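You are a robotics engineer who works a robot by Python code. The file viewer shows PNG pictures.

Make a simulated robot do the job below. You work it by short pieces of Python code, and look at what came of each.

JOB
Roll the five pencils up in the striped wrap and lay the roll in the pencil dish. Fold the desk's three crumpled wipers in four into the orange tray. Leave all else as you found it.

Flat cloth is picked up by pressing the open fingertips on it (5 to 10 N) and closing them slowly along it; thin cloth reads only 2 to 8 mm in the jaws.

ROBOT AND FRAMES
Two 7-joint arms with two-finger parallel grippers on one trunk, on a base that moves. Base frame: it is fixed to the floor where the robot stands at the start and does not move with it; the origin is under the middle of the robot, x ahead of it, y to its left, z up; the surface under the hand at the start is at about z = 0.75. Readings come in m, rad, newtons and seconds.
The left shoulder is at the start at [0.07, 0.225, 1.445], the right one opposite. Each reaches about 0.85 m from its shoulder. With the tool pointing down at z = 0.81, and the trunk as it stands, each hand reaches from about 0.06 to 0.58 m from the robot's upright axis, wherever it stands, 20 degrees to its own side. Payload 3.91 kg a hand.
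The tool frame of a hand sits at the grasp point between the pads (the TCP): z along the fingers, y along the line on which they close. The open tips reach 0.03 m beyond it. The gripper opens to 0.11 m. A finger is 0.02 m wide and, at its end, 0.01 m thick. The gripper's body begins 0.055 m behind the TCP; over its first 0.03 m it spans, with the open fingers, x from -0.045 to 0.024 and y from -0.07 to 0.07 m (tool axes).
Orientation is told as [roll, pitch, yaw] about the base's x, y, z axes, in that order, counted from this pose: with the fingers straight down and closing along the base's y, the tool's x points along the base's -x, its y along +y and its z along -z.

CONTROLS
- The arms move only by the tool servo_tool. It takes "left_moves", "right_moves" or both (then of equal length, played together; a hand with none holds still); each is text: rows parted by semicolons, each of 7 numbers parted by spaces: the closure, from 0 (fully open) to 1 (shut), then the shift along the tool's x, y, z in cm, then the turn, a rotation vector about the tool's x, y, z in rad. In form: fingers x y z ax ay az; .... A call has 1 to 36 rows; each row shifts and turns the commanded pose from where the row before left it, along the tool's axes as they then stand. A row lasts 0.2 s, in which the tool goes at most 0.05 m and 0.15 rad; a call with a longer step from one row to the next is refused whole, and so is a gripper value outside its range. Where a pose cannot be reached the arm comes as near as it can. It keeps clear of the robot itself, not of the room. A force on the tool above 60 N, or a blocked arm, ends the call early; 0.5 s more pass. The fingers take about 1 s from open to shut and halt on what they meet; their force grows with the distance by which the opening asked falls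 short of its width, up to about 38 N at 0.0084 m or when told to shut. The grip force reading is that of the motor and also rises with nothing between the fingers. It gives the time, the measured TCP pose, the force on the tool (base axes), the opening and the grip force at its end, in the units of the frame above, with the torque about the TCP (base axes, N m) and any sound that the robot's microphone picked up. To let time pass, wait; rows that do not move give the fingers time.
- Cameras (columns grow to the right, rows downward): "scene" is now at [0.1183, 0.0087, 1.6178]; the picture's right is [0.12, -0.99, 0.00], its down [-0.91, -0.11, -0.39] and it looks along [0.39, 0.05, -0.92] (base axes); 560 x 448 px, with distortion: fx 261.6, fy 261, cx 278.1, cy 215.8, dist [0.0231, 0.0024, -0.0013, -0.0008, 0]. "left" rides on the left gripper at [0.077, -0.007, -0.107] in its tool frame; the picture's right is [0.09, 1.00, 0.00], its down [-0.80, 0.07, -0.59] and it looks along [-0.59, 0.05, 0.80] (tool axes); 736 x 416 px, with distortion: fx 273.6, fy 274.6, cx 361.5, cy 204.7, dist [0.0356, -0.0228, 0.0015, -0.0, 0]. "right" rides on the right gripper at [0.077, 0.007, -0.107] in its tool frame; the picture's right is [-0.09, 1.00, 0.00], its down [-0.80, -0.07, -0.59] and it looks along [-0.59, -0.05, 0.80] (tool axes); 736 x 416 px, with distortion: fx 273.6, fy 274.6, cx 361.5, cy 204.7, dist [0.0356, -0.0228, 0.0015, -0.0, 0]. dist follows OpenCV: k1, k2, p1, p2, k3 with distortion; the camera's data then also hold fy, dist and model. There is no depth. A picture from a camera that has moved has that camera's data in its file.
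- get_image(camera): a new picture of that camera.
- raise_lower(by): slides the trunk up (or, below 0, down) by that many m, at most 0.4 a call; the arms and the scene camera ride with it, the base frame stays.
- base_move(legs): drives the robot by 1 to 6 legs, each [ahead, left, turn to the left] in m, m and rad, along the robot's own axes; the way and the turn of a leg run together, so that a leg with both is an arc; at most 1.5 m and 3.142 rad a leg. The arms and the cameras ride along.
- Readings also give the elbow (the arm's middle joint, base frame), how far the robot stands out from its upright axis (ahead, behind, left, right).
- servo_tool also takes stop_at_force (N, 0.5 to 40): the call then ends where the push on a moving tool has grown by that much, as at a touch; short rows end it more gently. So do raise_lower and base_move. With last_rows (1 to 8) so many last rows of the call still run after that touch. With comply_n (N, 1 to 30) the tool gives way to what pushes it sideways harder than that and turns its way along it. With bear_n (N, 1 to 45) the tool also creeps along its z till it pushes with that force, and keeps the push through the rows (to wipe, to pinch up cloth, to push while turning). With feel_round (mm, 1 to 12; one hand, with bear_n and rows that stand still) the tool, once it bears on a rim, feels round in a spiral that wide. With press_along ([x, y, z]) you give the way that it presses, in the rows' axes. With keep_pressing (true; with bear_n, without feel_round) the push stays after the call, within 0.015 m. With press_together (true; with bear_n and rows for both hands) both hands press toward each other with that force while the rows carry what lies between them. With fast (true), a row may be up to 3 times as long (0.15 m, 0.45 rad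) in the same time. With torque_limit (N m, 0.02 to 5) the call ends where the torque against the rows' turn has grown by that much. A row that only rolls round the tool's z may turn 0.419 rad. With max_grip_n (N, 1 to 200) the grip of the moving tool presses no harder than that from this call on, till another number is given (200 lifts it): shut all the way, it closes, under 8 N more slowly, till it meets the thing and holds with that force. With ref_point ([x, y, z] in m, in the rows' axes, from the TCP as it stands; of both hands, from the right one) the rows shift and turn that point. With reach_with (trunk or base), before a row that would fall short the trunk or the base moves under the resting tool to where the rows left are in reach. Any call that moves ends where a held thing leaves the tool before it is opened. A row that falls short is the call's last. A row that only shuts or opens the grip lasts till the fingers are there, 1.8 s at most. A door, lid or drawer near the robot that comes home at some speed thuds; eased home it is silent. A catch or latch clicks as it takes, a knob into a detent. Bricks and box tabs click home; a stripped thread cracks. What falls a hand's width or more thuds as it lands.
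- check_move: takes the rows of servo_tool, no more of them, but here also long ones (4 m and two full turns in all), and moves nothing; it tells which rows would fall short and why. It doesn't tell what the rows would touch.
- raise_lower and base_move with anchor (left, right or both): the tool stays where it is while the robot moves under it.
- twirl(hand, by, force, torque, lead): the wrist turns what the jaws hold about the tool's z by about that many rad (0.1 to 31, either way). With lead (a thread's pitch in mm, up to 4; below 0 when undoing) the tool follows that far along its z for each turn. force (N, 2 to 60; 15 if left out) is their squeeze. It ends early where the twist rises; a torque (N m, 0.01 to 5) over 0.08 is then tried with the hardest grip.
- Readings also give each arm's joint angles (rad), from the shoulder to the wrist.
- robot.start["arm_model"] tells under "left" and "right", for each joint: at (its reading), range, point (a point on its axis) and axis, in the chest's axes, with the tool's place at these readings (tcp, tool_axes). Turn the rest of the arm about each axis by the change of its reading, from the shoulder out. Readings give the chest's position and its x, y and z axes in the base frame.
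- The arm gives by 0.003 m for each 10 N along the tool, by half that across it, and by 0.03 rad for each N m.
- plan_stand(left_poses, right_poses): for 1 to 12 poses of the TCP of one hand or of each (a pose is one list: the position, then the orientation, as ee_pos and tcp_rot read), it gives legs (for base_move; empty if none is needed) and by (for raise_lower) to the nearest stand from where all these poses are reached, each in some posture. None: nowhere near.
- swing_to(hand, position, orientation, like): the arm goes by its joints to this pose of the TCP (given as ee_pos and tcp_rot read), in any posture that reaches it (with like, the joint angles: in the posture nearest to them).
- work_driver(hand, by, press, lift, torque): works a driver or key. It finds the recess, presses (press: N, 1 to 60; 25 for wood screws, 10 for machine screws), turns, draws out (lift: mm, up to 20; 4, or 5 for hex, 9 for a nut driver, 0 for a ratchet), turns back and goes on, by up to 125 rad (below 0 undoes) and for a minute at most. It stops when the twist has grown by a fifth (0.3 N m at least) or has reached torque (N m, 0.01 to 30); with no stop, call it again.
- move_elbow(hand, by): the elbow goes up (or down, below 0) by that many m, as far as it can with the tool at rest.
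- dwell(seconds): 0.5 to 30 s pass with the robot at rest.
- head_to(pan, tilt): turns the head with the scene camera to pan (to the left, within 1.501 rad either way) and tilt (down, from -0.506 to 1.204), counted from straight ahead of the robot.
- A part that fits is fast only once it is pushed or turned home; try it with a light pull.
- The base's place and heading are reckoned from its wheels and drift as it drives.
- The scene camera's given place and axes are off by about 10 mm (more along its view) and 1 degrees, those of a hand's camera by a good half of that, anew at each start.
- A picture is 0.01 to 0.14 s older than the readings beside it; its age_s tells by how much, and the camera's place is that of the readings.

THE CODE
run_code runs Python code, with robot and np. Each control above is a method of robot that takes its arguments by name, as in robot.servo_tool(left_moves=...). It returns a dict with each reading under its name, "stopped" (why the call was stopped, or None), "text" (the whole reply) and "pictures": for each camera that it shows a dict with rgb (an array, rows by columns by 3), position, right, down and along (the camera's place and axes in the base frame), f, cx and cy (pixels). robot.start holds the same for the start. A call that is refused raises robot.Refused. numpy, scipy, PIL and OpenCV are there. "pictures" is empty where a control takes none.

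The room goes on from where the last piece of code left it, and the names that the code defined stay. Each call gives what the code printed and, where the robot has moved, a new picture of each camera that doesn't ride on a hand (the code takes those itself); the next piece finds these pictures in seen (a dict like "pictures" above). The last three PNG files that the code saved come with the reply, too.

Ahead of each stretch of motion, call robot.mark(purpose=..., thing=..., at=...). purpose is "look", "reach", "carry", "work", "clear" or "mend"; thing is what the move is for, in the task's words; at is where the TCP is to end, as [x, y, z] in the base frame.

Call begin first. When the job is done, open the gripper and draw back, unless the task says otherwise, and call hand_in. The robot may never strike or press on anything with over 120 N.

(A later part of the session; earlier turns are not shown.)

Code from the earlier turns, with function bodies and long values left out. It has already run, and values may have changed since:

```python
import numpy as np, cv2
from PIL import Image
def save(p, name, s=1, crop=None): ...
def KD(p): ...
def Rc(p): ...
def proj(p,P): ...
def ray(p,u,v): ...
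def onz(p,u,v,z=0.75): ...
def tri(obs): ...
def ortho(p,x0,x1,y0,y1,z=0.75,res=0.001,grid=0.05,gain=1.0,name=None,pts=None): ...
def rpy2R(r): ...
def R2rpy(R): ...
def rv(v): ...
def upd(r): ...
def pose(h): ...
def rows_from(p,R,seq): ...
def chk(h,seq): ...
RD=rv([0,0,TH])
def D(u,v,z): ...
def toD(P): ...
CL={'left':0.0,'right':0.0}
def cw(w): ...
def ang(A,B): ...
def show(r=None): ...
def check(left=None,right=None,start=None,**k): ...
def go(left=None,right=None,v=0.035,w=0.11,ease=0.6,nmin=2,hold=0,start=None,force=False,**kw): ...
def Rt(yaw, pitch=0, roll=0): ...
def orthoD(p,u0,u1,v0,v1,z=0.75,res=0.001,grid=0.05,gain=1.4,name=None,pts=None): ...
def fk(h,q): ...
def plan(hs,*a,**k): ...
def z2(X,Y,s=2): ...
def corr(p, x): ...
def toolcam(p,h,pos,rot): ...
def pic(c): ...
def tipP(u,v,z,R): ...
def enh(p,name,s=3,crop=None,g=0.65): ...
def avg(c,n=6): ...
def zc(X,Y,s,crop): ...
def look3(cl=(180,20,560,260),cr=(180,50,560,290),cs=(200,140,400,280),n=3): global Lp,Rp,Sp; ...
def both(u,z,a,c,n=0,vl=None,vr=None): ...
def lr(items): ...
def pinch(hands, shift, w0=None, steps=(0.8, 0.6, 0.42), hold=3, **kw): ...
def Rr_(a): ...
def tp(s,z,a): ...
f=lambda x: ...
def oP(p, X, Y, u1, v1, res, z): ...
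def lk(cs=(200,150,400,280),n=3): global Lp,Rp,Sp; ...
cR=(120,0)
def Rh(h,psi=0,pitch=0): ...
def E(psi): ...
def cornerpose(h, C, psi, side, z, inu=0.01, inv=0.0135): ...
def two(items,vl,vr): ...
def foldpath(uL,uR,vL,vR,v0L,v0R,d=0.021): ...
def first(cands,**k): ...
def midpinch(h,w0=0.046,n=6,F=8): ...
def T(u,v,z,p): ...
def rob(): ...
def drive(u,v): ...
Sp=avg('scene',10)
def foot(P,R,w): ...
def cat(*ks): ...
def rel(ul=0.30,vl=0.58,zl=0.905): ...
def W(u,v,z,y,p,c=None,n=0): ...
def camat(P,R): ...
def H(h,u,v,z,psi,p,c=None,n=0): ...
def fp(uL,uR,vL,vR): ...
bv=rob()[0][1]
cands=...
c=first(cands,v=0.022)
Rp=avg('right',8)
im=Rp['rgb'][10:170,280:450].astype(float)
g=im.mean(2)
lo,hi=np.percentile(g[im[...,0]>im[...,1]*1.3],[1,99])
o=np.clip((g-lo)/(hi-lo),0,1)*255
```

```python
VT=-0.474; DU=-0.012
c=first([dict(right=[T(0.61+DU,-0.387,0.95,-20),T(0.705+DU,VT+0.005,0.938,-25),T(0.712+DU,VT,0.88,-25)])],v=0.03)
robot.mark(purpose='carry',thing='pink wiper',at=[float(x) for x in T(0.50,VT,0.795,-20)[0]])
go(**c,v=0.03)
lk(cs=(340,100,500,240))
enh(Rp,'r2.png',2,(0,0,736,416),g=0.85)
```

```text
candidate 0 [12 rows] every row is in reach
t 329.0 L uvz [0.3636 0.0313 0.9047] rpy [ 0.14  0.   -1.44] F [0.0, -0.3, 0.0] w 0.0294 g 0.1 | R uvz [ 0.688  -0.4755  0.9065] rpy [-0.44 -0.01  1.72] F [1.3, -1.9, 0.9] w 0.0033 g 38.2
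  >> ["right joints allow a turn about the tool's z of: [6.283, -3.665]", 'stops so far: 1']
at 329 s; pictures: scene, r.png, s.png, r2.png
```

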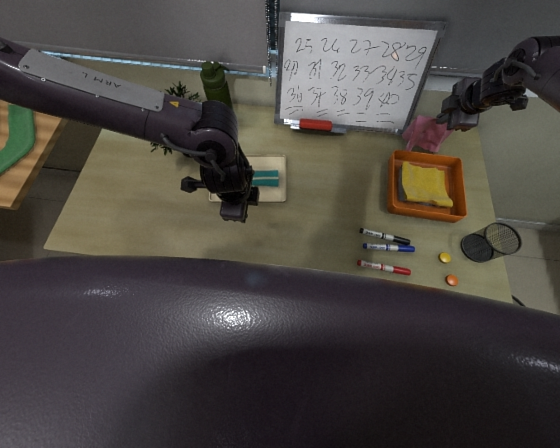

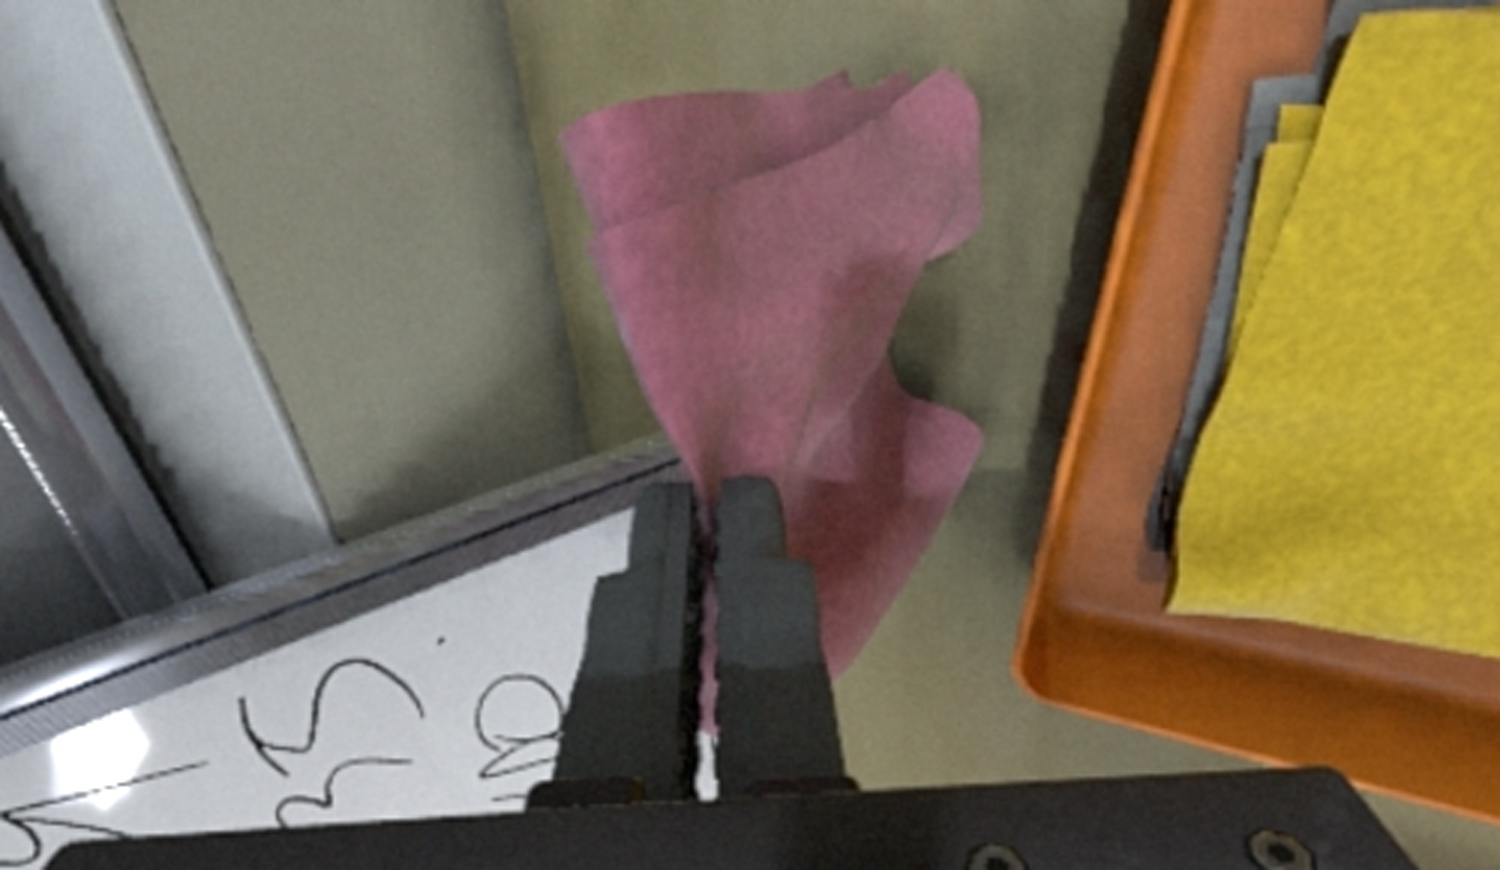

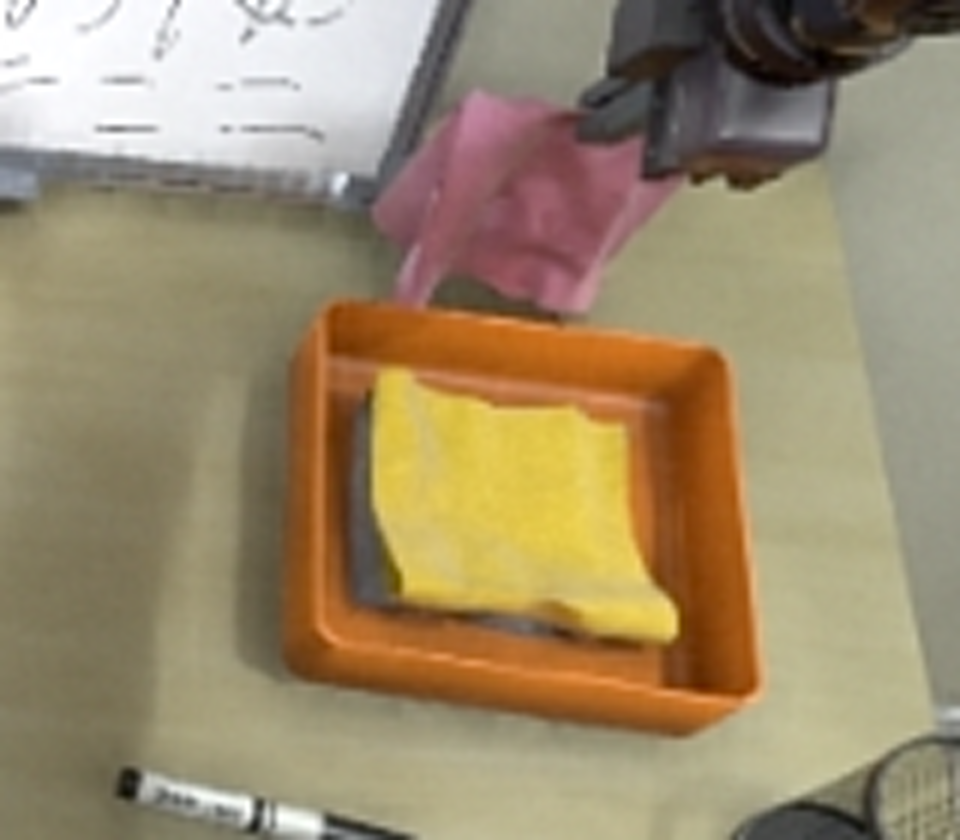

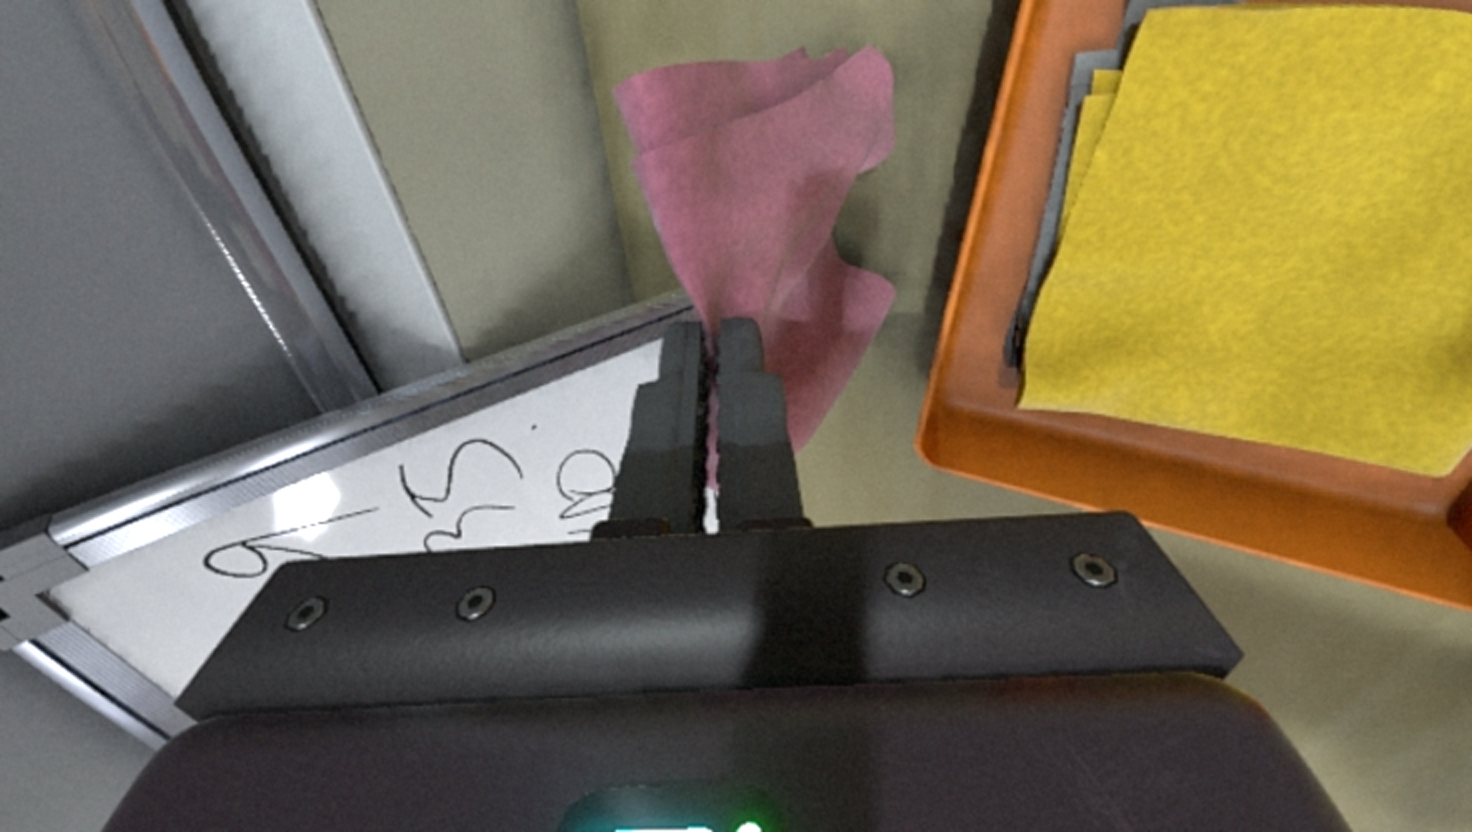

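```python
cs=(340,100)
for n,a_,b_ in(('FLtop',zc(1168,612,3,cR),(380,368)),('FRtop',zc(1363,15,3,cR),(627,423)),('NL',z2(1450,478),(398,585)),('inner',zc(1267,143,3,cR),(580,406))):
    X,e=tri([(Rp,*a_),(Sp,*zc(*b_,6,cs))]); print(n,toD(X),e)
for n,a_,b_ in(('rimFL',zc(1020,685,3,cR),(330,301)),):
    X,e=tri([(Rp,*a_),(Sp,*zc(*b_,6,cs))]); print(n,toD(X),e)
enh(avg('scene',8),'s.png',16,(395,105,465,160),g=0.8)
```

```text
FLtop [ 0.6159 -0.409   0.7879] [array([-1.1,  0.5]), array([0.1, 0.3])]
FRtop [ 0.61   -0.5391  0.7684] [array([ 0., -0.]), array([-0., -0.])]
NL [ 0.4913 -0.4113  0.7884] [array([-3.5,  1.1]), array([0.5, 0.4])]
inner [ 0.6199 -0.5177  0.7663] [array([ 0.9, -0.7]), array([-0.1, -0.1])]
rimFL [ 0.6483 -0.3813  0.7976] [array([ 0.1, -0.1]), array([-0., -0.])]
at 329 s; pictures: s.png
```

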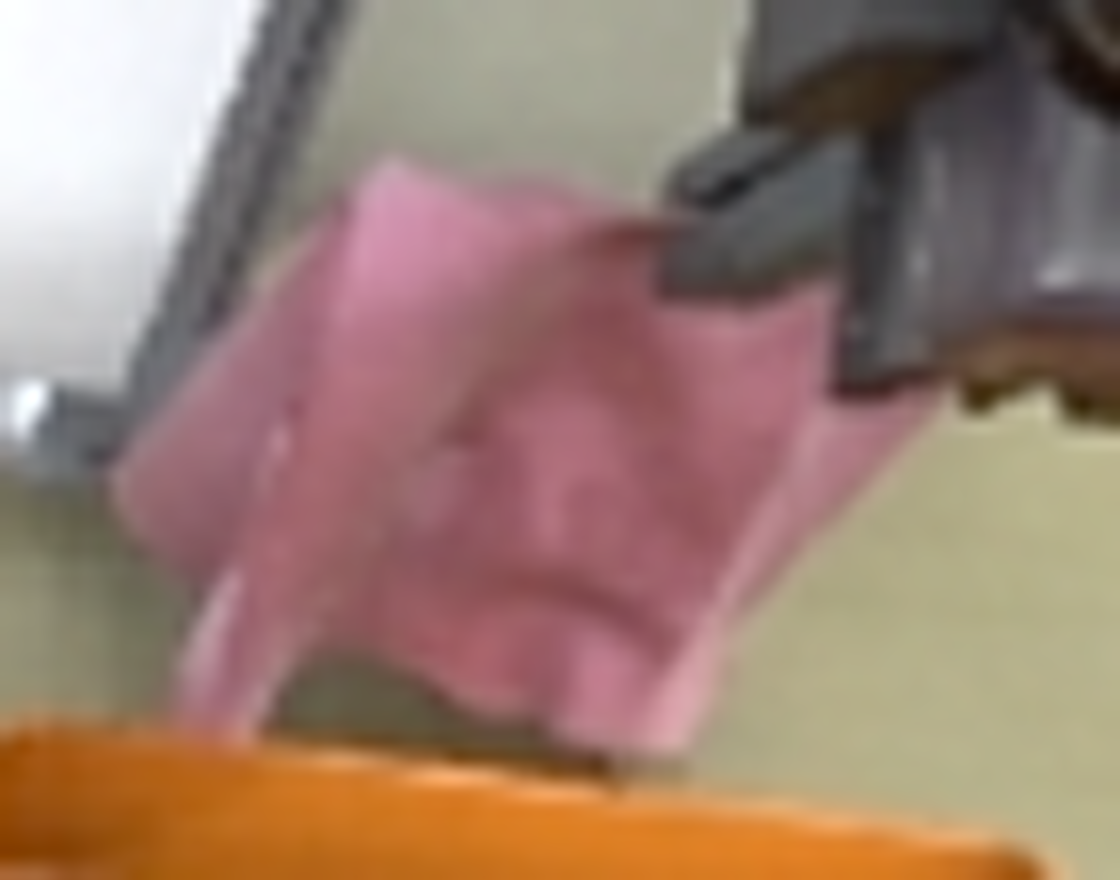

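```python
VT=-0.479
c=first([dict(right=[T(0.656,VT,0.838,-23),T(0.598,VT,0.816,-22.5),T(0.548,VT,0.802,-22),T(0.506,VT,0.793,-20)])],v=0.015)
go(**c,v=0.015)
lk(cs=(340,100,500,240))
enh(Sp,'s.png',10,(375,135,485,235),g=0.8)
```

```text
candidate 0 [15 rows] every row is in reach
t 332.9 L uvz [0.3635 0.031  0.9048] rpy [ 0.14  0.   -1.44] F [-0.3, -0.1, 0.1] w 0.0294 g 0.0 | R uvz [ 0.4956 -0.4789  0.8213] rpy [-0.35  0.    1.72] F [0.3, -1.1, 2.6] w 0.0033 g 38.1
  >> ["right joints allow a turn about the tool's z of: [2.967, -3.491]", 'stops so far: 1']
at 333 s; pictures: scene, l.png, r.png, s.png
```

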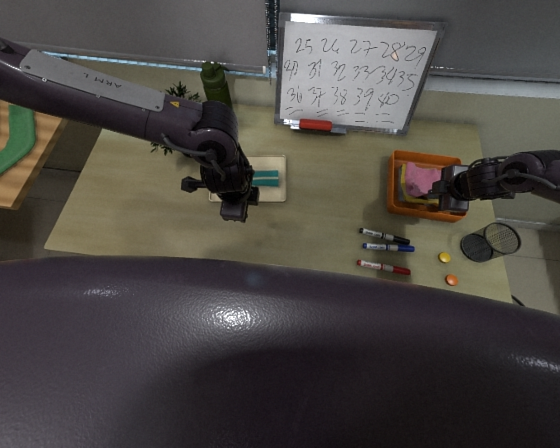

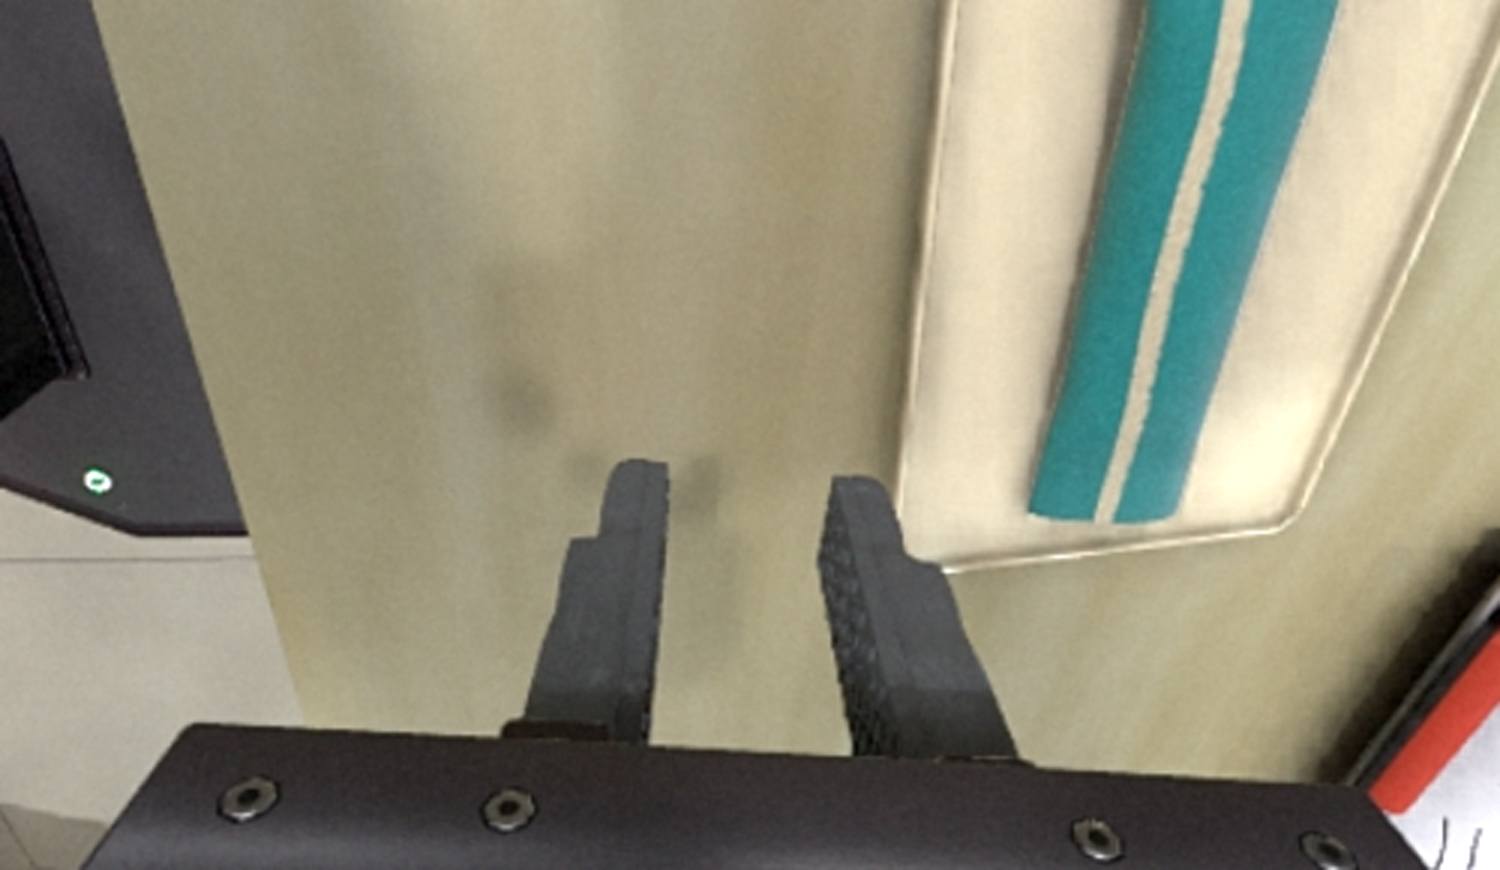

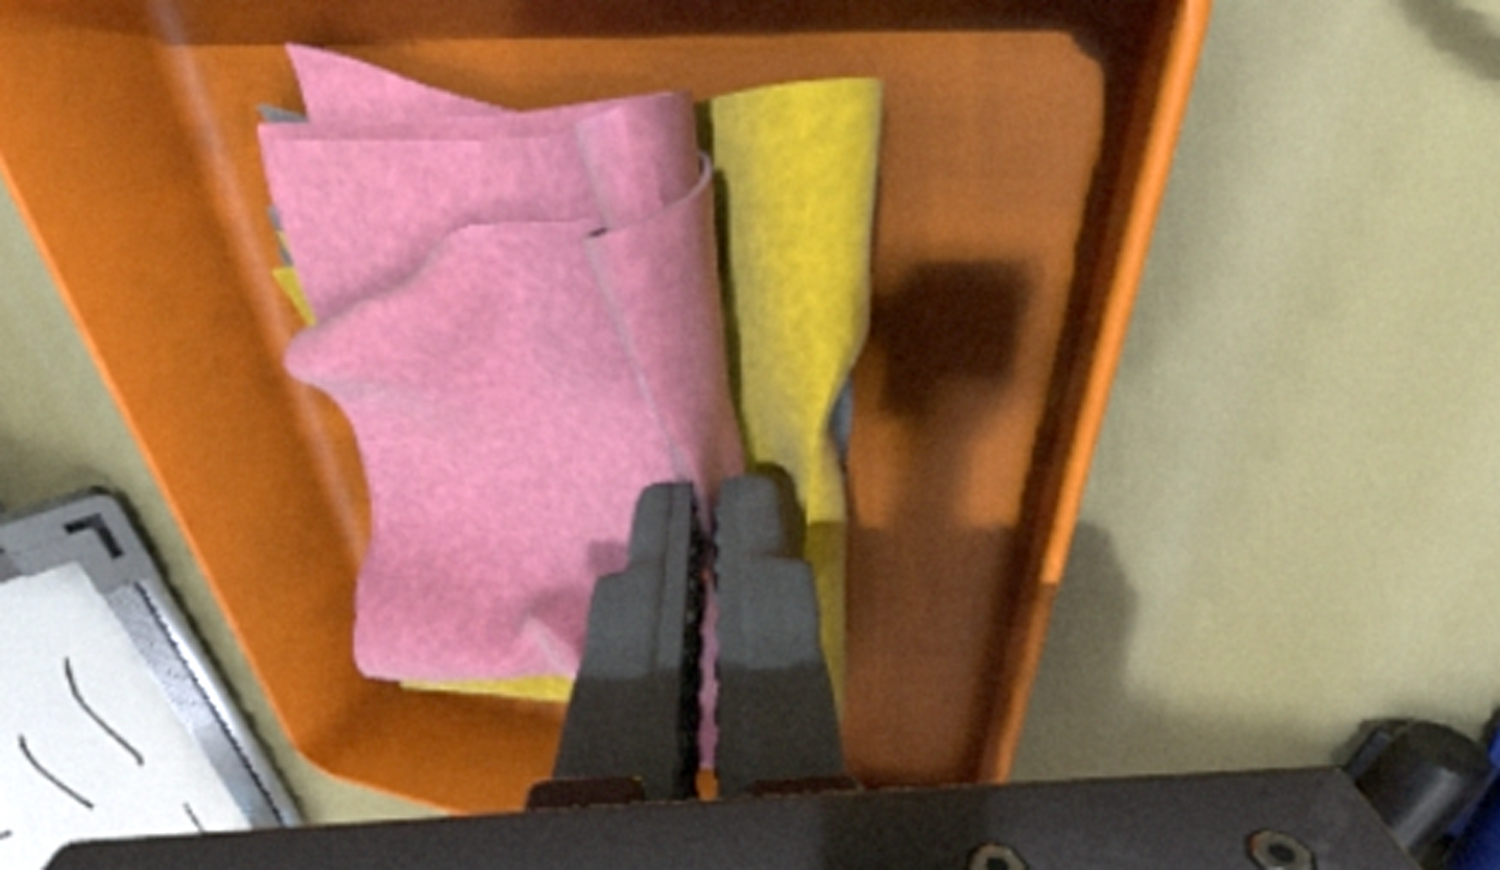

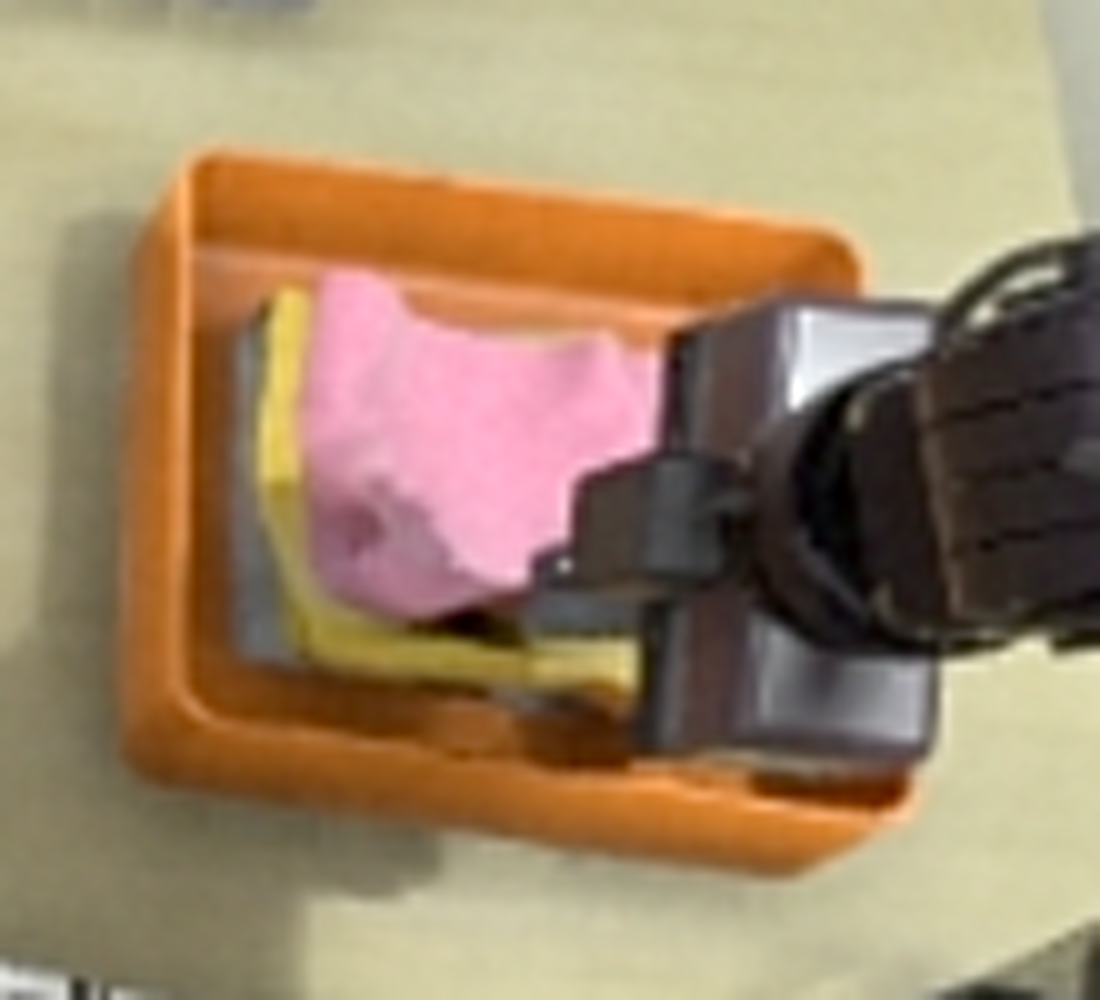

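```python
R_hold=Rp; S_hold=Sp
p,R=pose('right'); o=cw(0.018)
robot.mark(purpose='clear',thing='pink wiper',at=[float(x) for x in T(0.56,VT-0.005,0.86,-12)[0]])
r=upd(robot.servo_tool(right_moves=rows_from(p,R,[(p,R,o)]))); CL['right']=o
go(right=[T(0.499,VT,0.808,-19),T(0.505,VT,0.838,-16),T(0.56,VT-0.005,0.86,-12)],v=0.018)
lk(cs=(340,100,500,240))
enh(Sp,'s.png',10,(375,135,485,235),g=0.8)
enh(Rp,'r2.png',5,(220,0,500,200),g=1.2)
```

```text
t 335.7 L uvz [0.3632 0.031  0.9049] rpy [ 0.14  0.   -1.44] F [0.0, 0.3, 0.5] w 0.0294 g 0.0 | R uvz [ 0.554  -0.4841  0.8896] rpy [-0.21  0.    1.73] F [2.0, -1.8, 0.9] w 0.0182 g 0.0
  >> ["right joints allow a turn about the tool's z of: [2.967, -3.665]", 'stops so far: 1']
at 336 s; pictures: scene, r.png, s.png, r2.png
```

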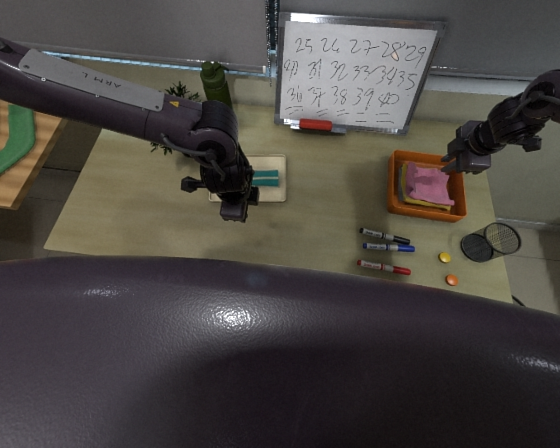

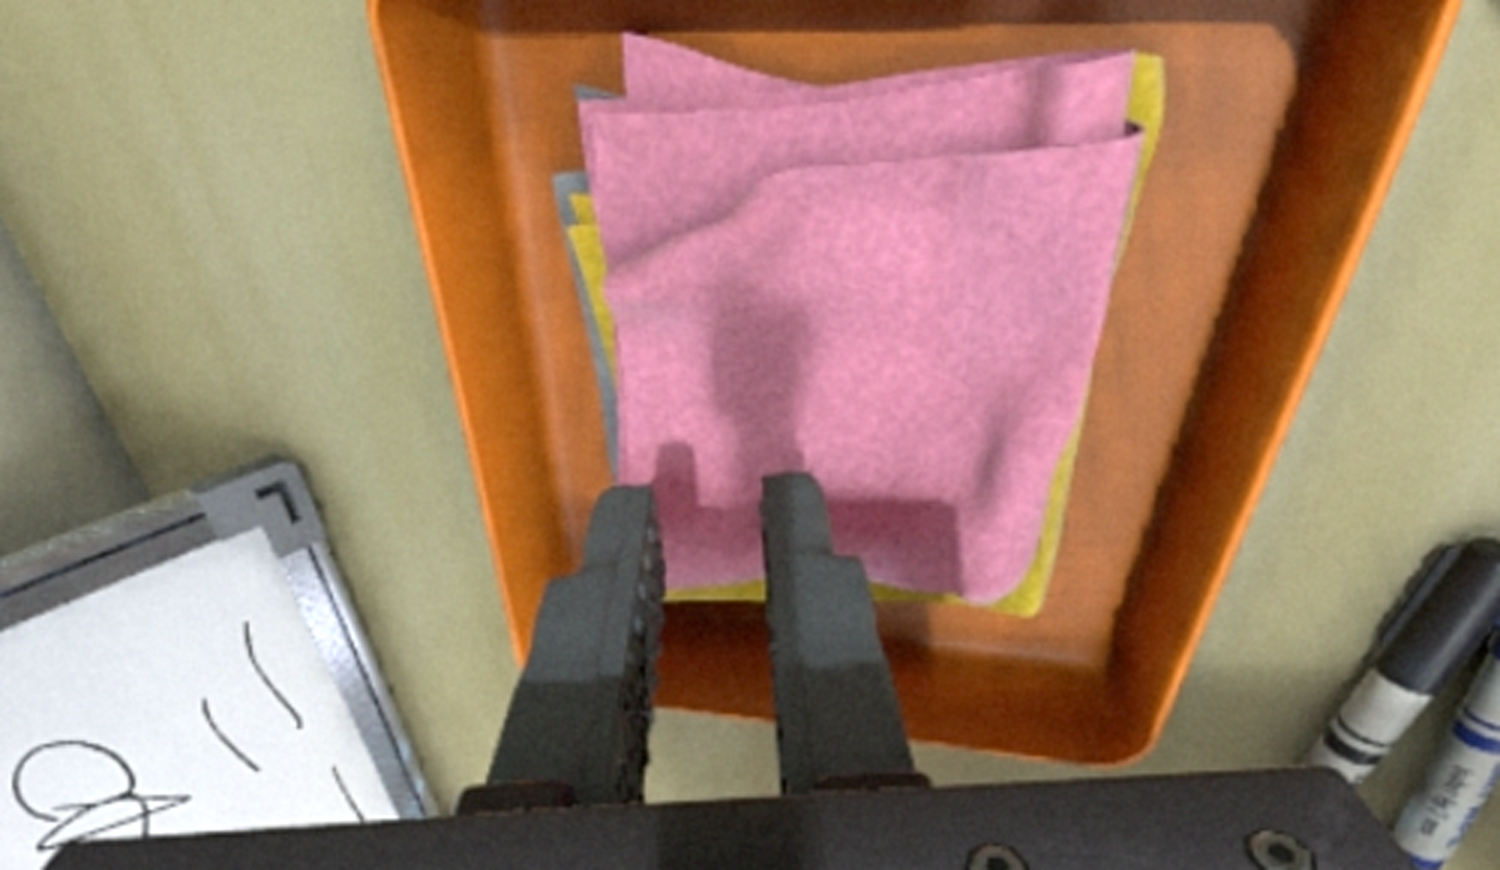

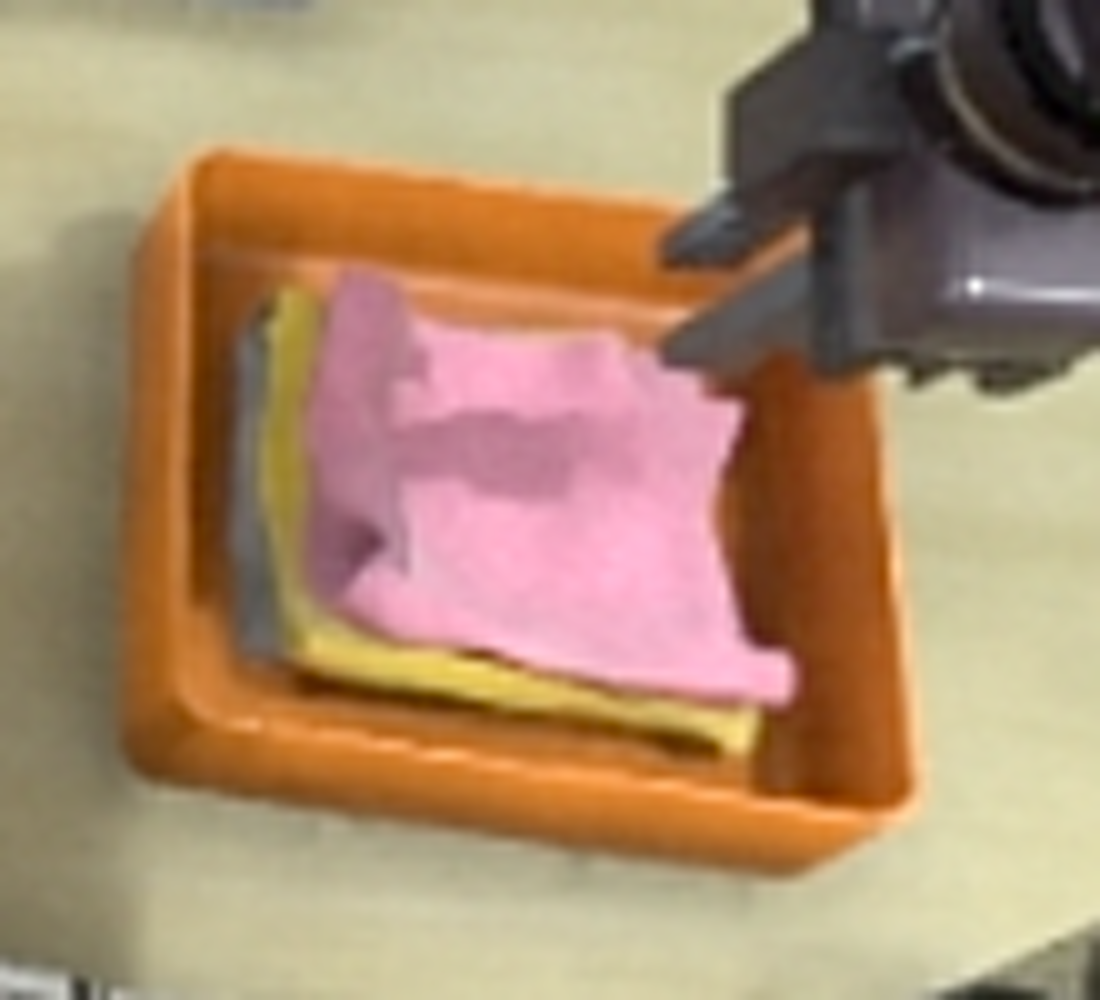

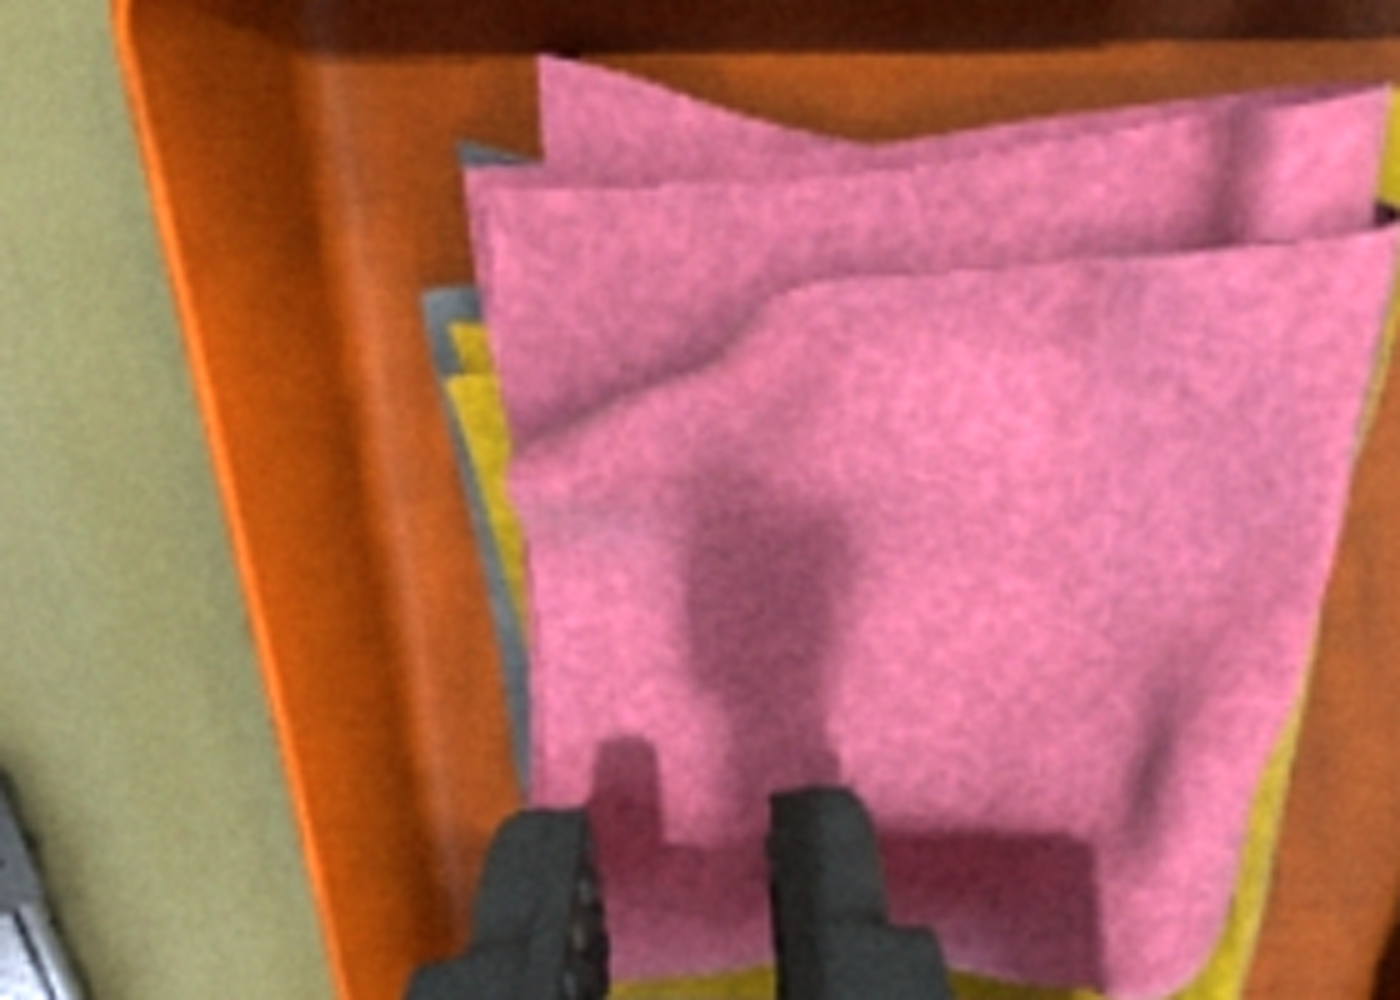

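```python
def t2(n,a,b,extra=None):
    ob=[(R_hold,*zc(*a,3,cR)),(Rp,*zc(*b,3,cR))]
    if extra: ob.append((Sp,*zc(*extra,10,(375,135))))
    X,e=tri(ob); print(n,toD(X),e); return toD(X)
t2('L4',(287,43),(623,32)); t2('L3',(258,125),(578,98)); t2('kink',(465,228),(770,175)); t2('notch',(420,272),(735,215))
t2('roll end',(286,358),(605,287),(612,335)); t2('yellow in',(273,269),(568,226)); t2('grey',(257,104),(574,84))
t2('FL',(358,668),(625,590))
Rp=avg('right',8)
def gray(p,crop,s,name):
    im=p['rgb'][crop[1]:crop[3],crop[0]:crop[2]].astype(float)
    g=im.mean(2); g=cv2.GaussianBlur(g,(0,0),0.7); m=(im[...,0]>im[...,1]*1.2)&(im[...,2]>im[...,1]); lo,hi=np.percentile(g[m],[0.5,99.5])
    o=np.clip((g-lo)/(hi-lo),0,1)*255
    Image.fromarray(o.astype(np.uint8)).resize((im.shape[1]*s,im.shape[0]*s),Image.BICUBIC).save(name)
gray(Rp,(295,0,415,140),8,'r2.png'); gray(R_hold,(190,20,330,170),7,'r0.png')
```

```text
L4 [ 0.5979 -0.5572  0.7623] [array([0. , 0.1]), array([-0. , -0.1])]
L3 [ 0.611  -0.5447  0.7639] [array([-0.2, -0.6]), array([0.1, 0.5])]
kink [ 0.5635 -0.5261  0.7682] [array([-0.3, -1.4]), array([0.1, 1.1])]
notch [ 0.5711 -0.5195  0.7757] [array([-0.2, -0.7]), array([0.1, 0.6])]
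roll end [ 0.6032 -0.5055  0.7857] [array([ 0.4, -2.1]), array([0.7, 1.8]), array([ 0.1, -0.3])]
yellow in [ 0.618  -0.5174  0.7681] [array([-0. , -0.1]), array([0. , 0.1])]
grey [ 0.6128 -0.5477  0.7606] [array([0., 0.]), array([-0., -0.])]
FL [ 0.6077 -0.4259  0.7999] [array([0.7, 2.5]), array([-0.7, -2.1])]
at 336 s; pictures: r2.png, r0.png
```

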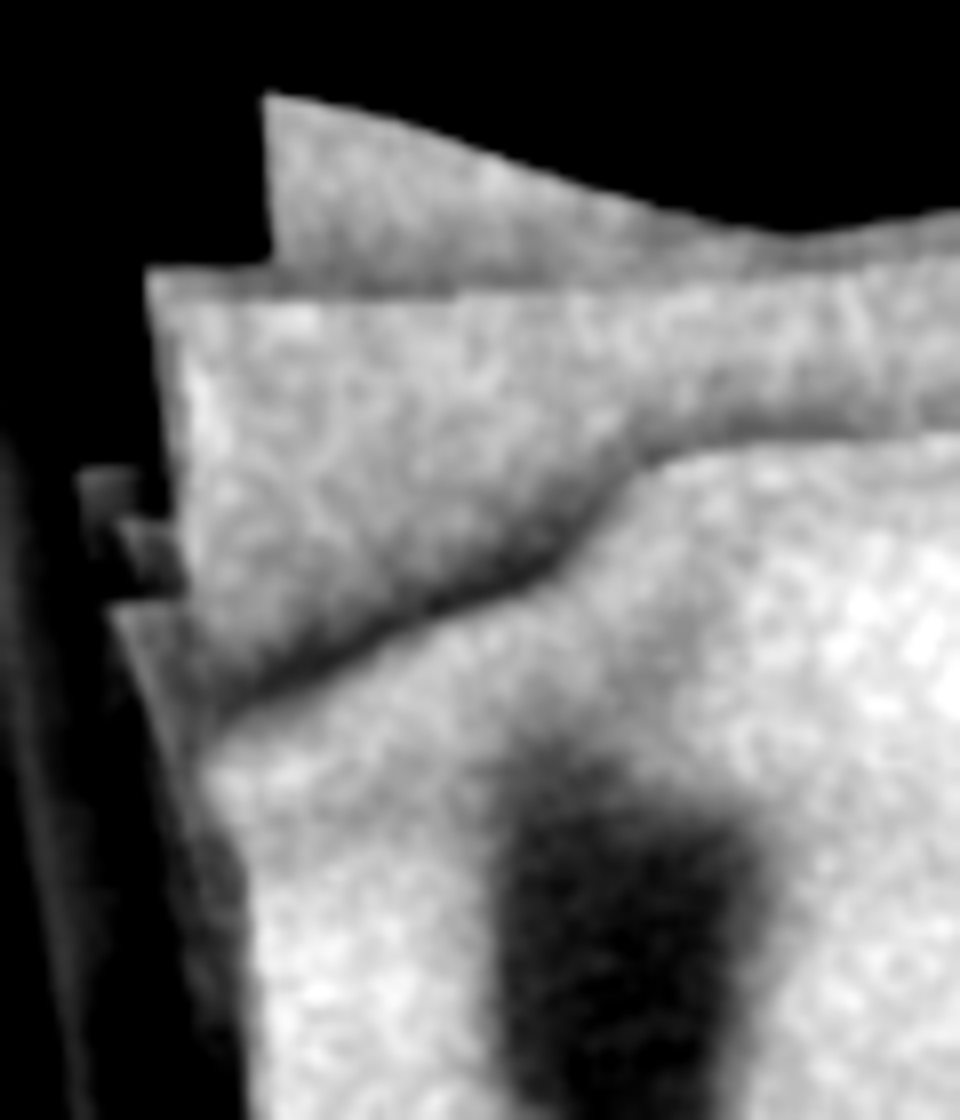

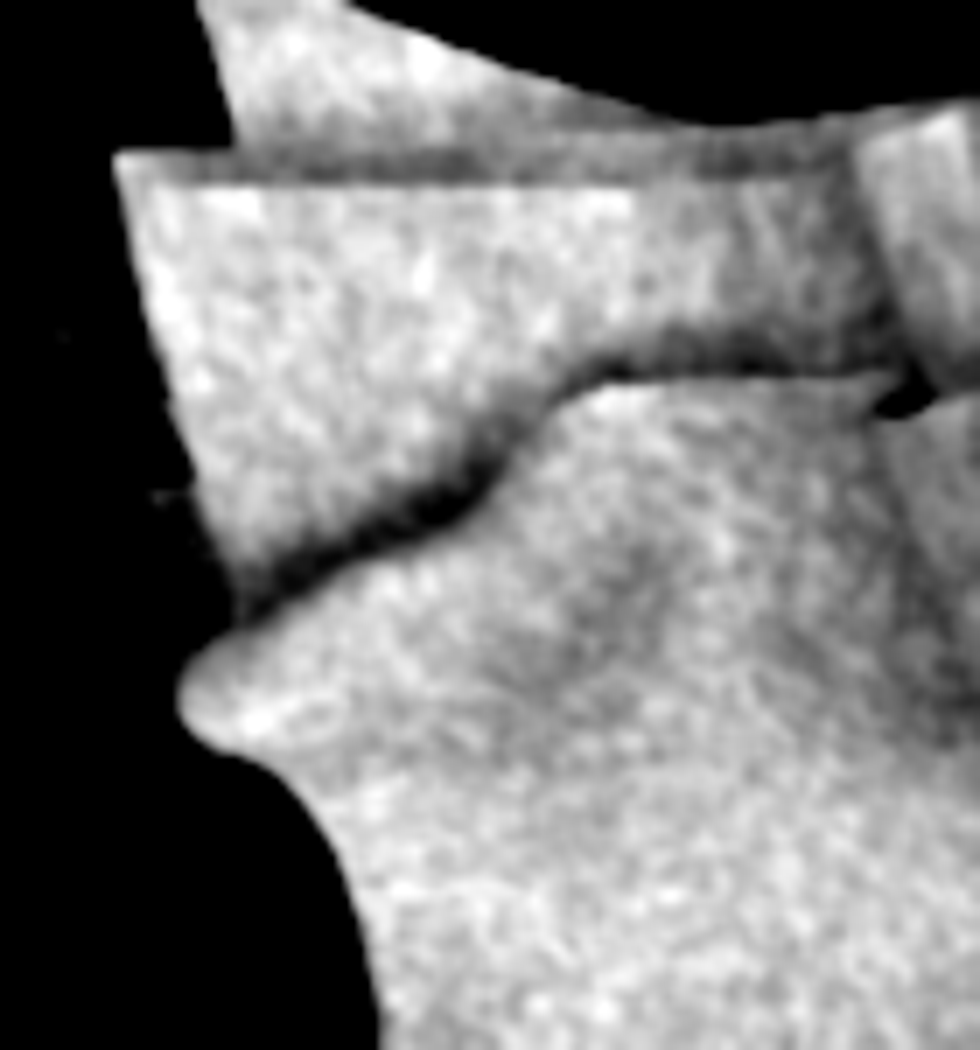

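```python
def Q(u,v,z,y=22,p=-12,c=None,n=0): 
    R=Rt(y,p); return (tipP(u,v,z,R),R,c,n)
for y,p in((22,-8),(22,-12),(22,-16),(22,-20),(10,-14)):
    c=dict(right=[Q(0.575,-0.497,0.845,55,-14),Q(0.592,-0.507,0.805,y,p,cw(0.032)),Q(0.592,-0.507,0.773,y,p),Q(0.592,-0.52,0.80,y,p)])
    print(y,p,np.round(RD.T@Rt(y,p),2).tolist(),check(**c,v=0.02,w=0.13)[:200])
```

```text
22 -8 [[-0.92, -0.37, 0.14], [-0.37, 0.93, -0.0], [-0.13, -0.05, -0.99]] [15 rows] every row is in reach
22 -12 [[-0.91, -0.37, 0.21], [-0.37, 0.93, 0.0], [-0.19, -0.08, -0.98]] [15 rows] every row is in reach
22 -16 [[-0.89, -0.36, 0.28], [-0.37, 0.93, 0.0], [-0.26, -0.1, -0.96]] [15 rows] every row is in reach
22 -20 [[-0.87, -0.35, 0.34], [-0.37, 0.93, 0.0], [-0.32, -0.13, -0.94]] [15 rows] every row is in reach
10 -14 [[-0.96, -0.17, 0.24], [-0.17, 0.98, 0.0], [-0.24, -0.04, -0.97]] [17 rows] every row is in reach
at 336 s; pictures: scene
```

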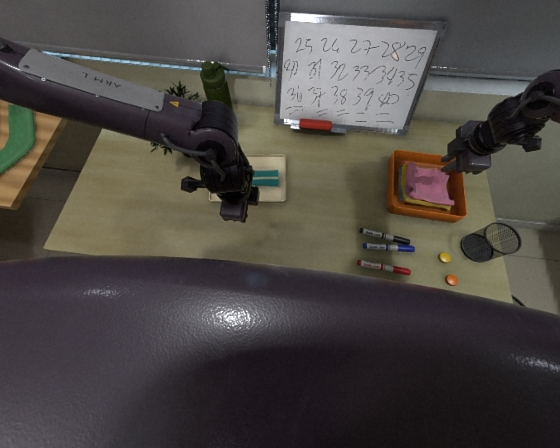

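```python
def Q(u,v,z,y=22,p=-8,c=None,n=0,ro=6): 
    R=Rt(y,p,ro); return (tipP(u,v,z,R),R,c,n)
print(np.round(RD.T@Rt(22,-8,6),2))
c=first([dict(right=[Q(0.578,-0.498,0.84,55,-11,None,0,3),Q(0.591,-0.507,0.806,22,-8,cw(0.032))])],v=0.02,w=0.14)
robot.mark(purpose='mend',thing='pink wiper',at=[float(x) for x in Q(0.591,-0.507,0.773)[0]])
R_prev=Rp
go(**c,v=0.02,w=0.14)
lk(cs=(340,100,500,240))
enh(Sp,'s.png',10,(375,135,485,235),g=0.8)
gray(Rp,(260,40,480,220),6,'r2.png')
```

```text
[[-0.91 -0.38  0.14]
 [-0.37  0.92  0.1 ]
 [-0.17  0.04 -0.98]]
candidate 0 [11 rows] every row is in reach
t 338.4 L uvz [0.3635 0.0312 0.9048] rpy [ 0.14  0.   -1.44] F [-0.3, 0.7, 1.0] w 0.0294 g 0.0 | R uvz [ 0.5888 -0.5108  0.8347] rpy [ 0.05 -0.17  0.54] F [0.4, -1.9, 2.5] w 0.0323 g 0.0
  >> ["right joints allow a turn about the tool's z of: [6.109, -4.712]", 'stops so far: 1']
at 338 s; pictures: scene, r.png, s.png, r2.png
```

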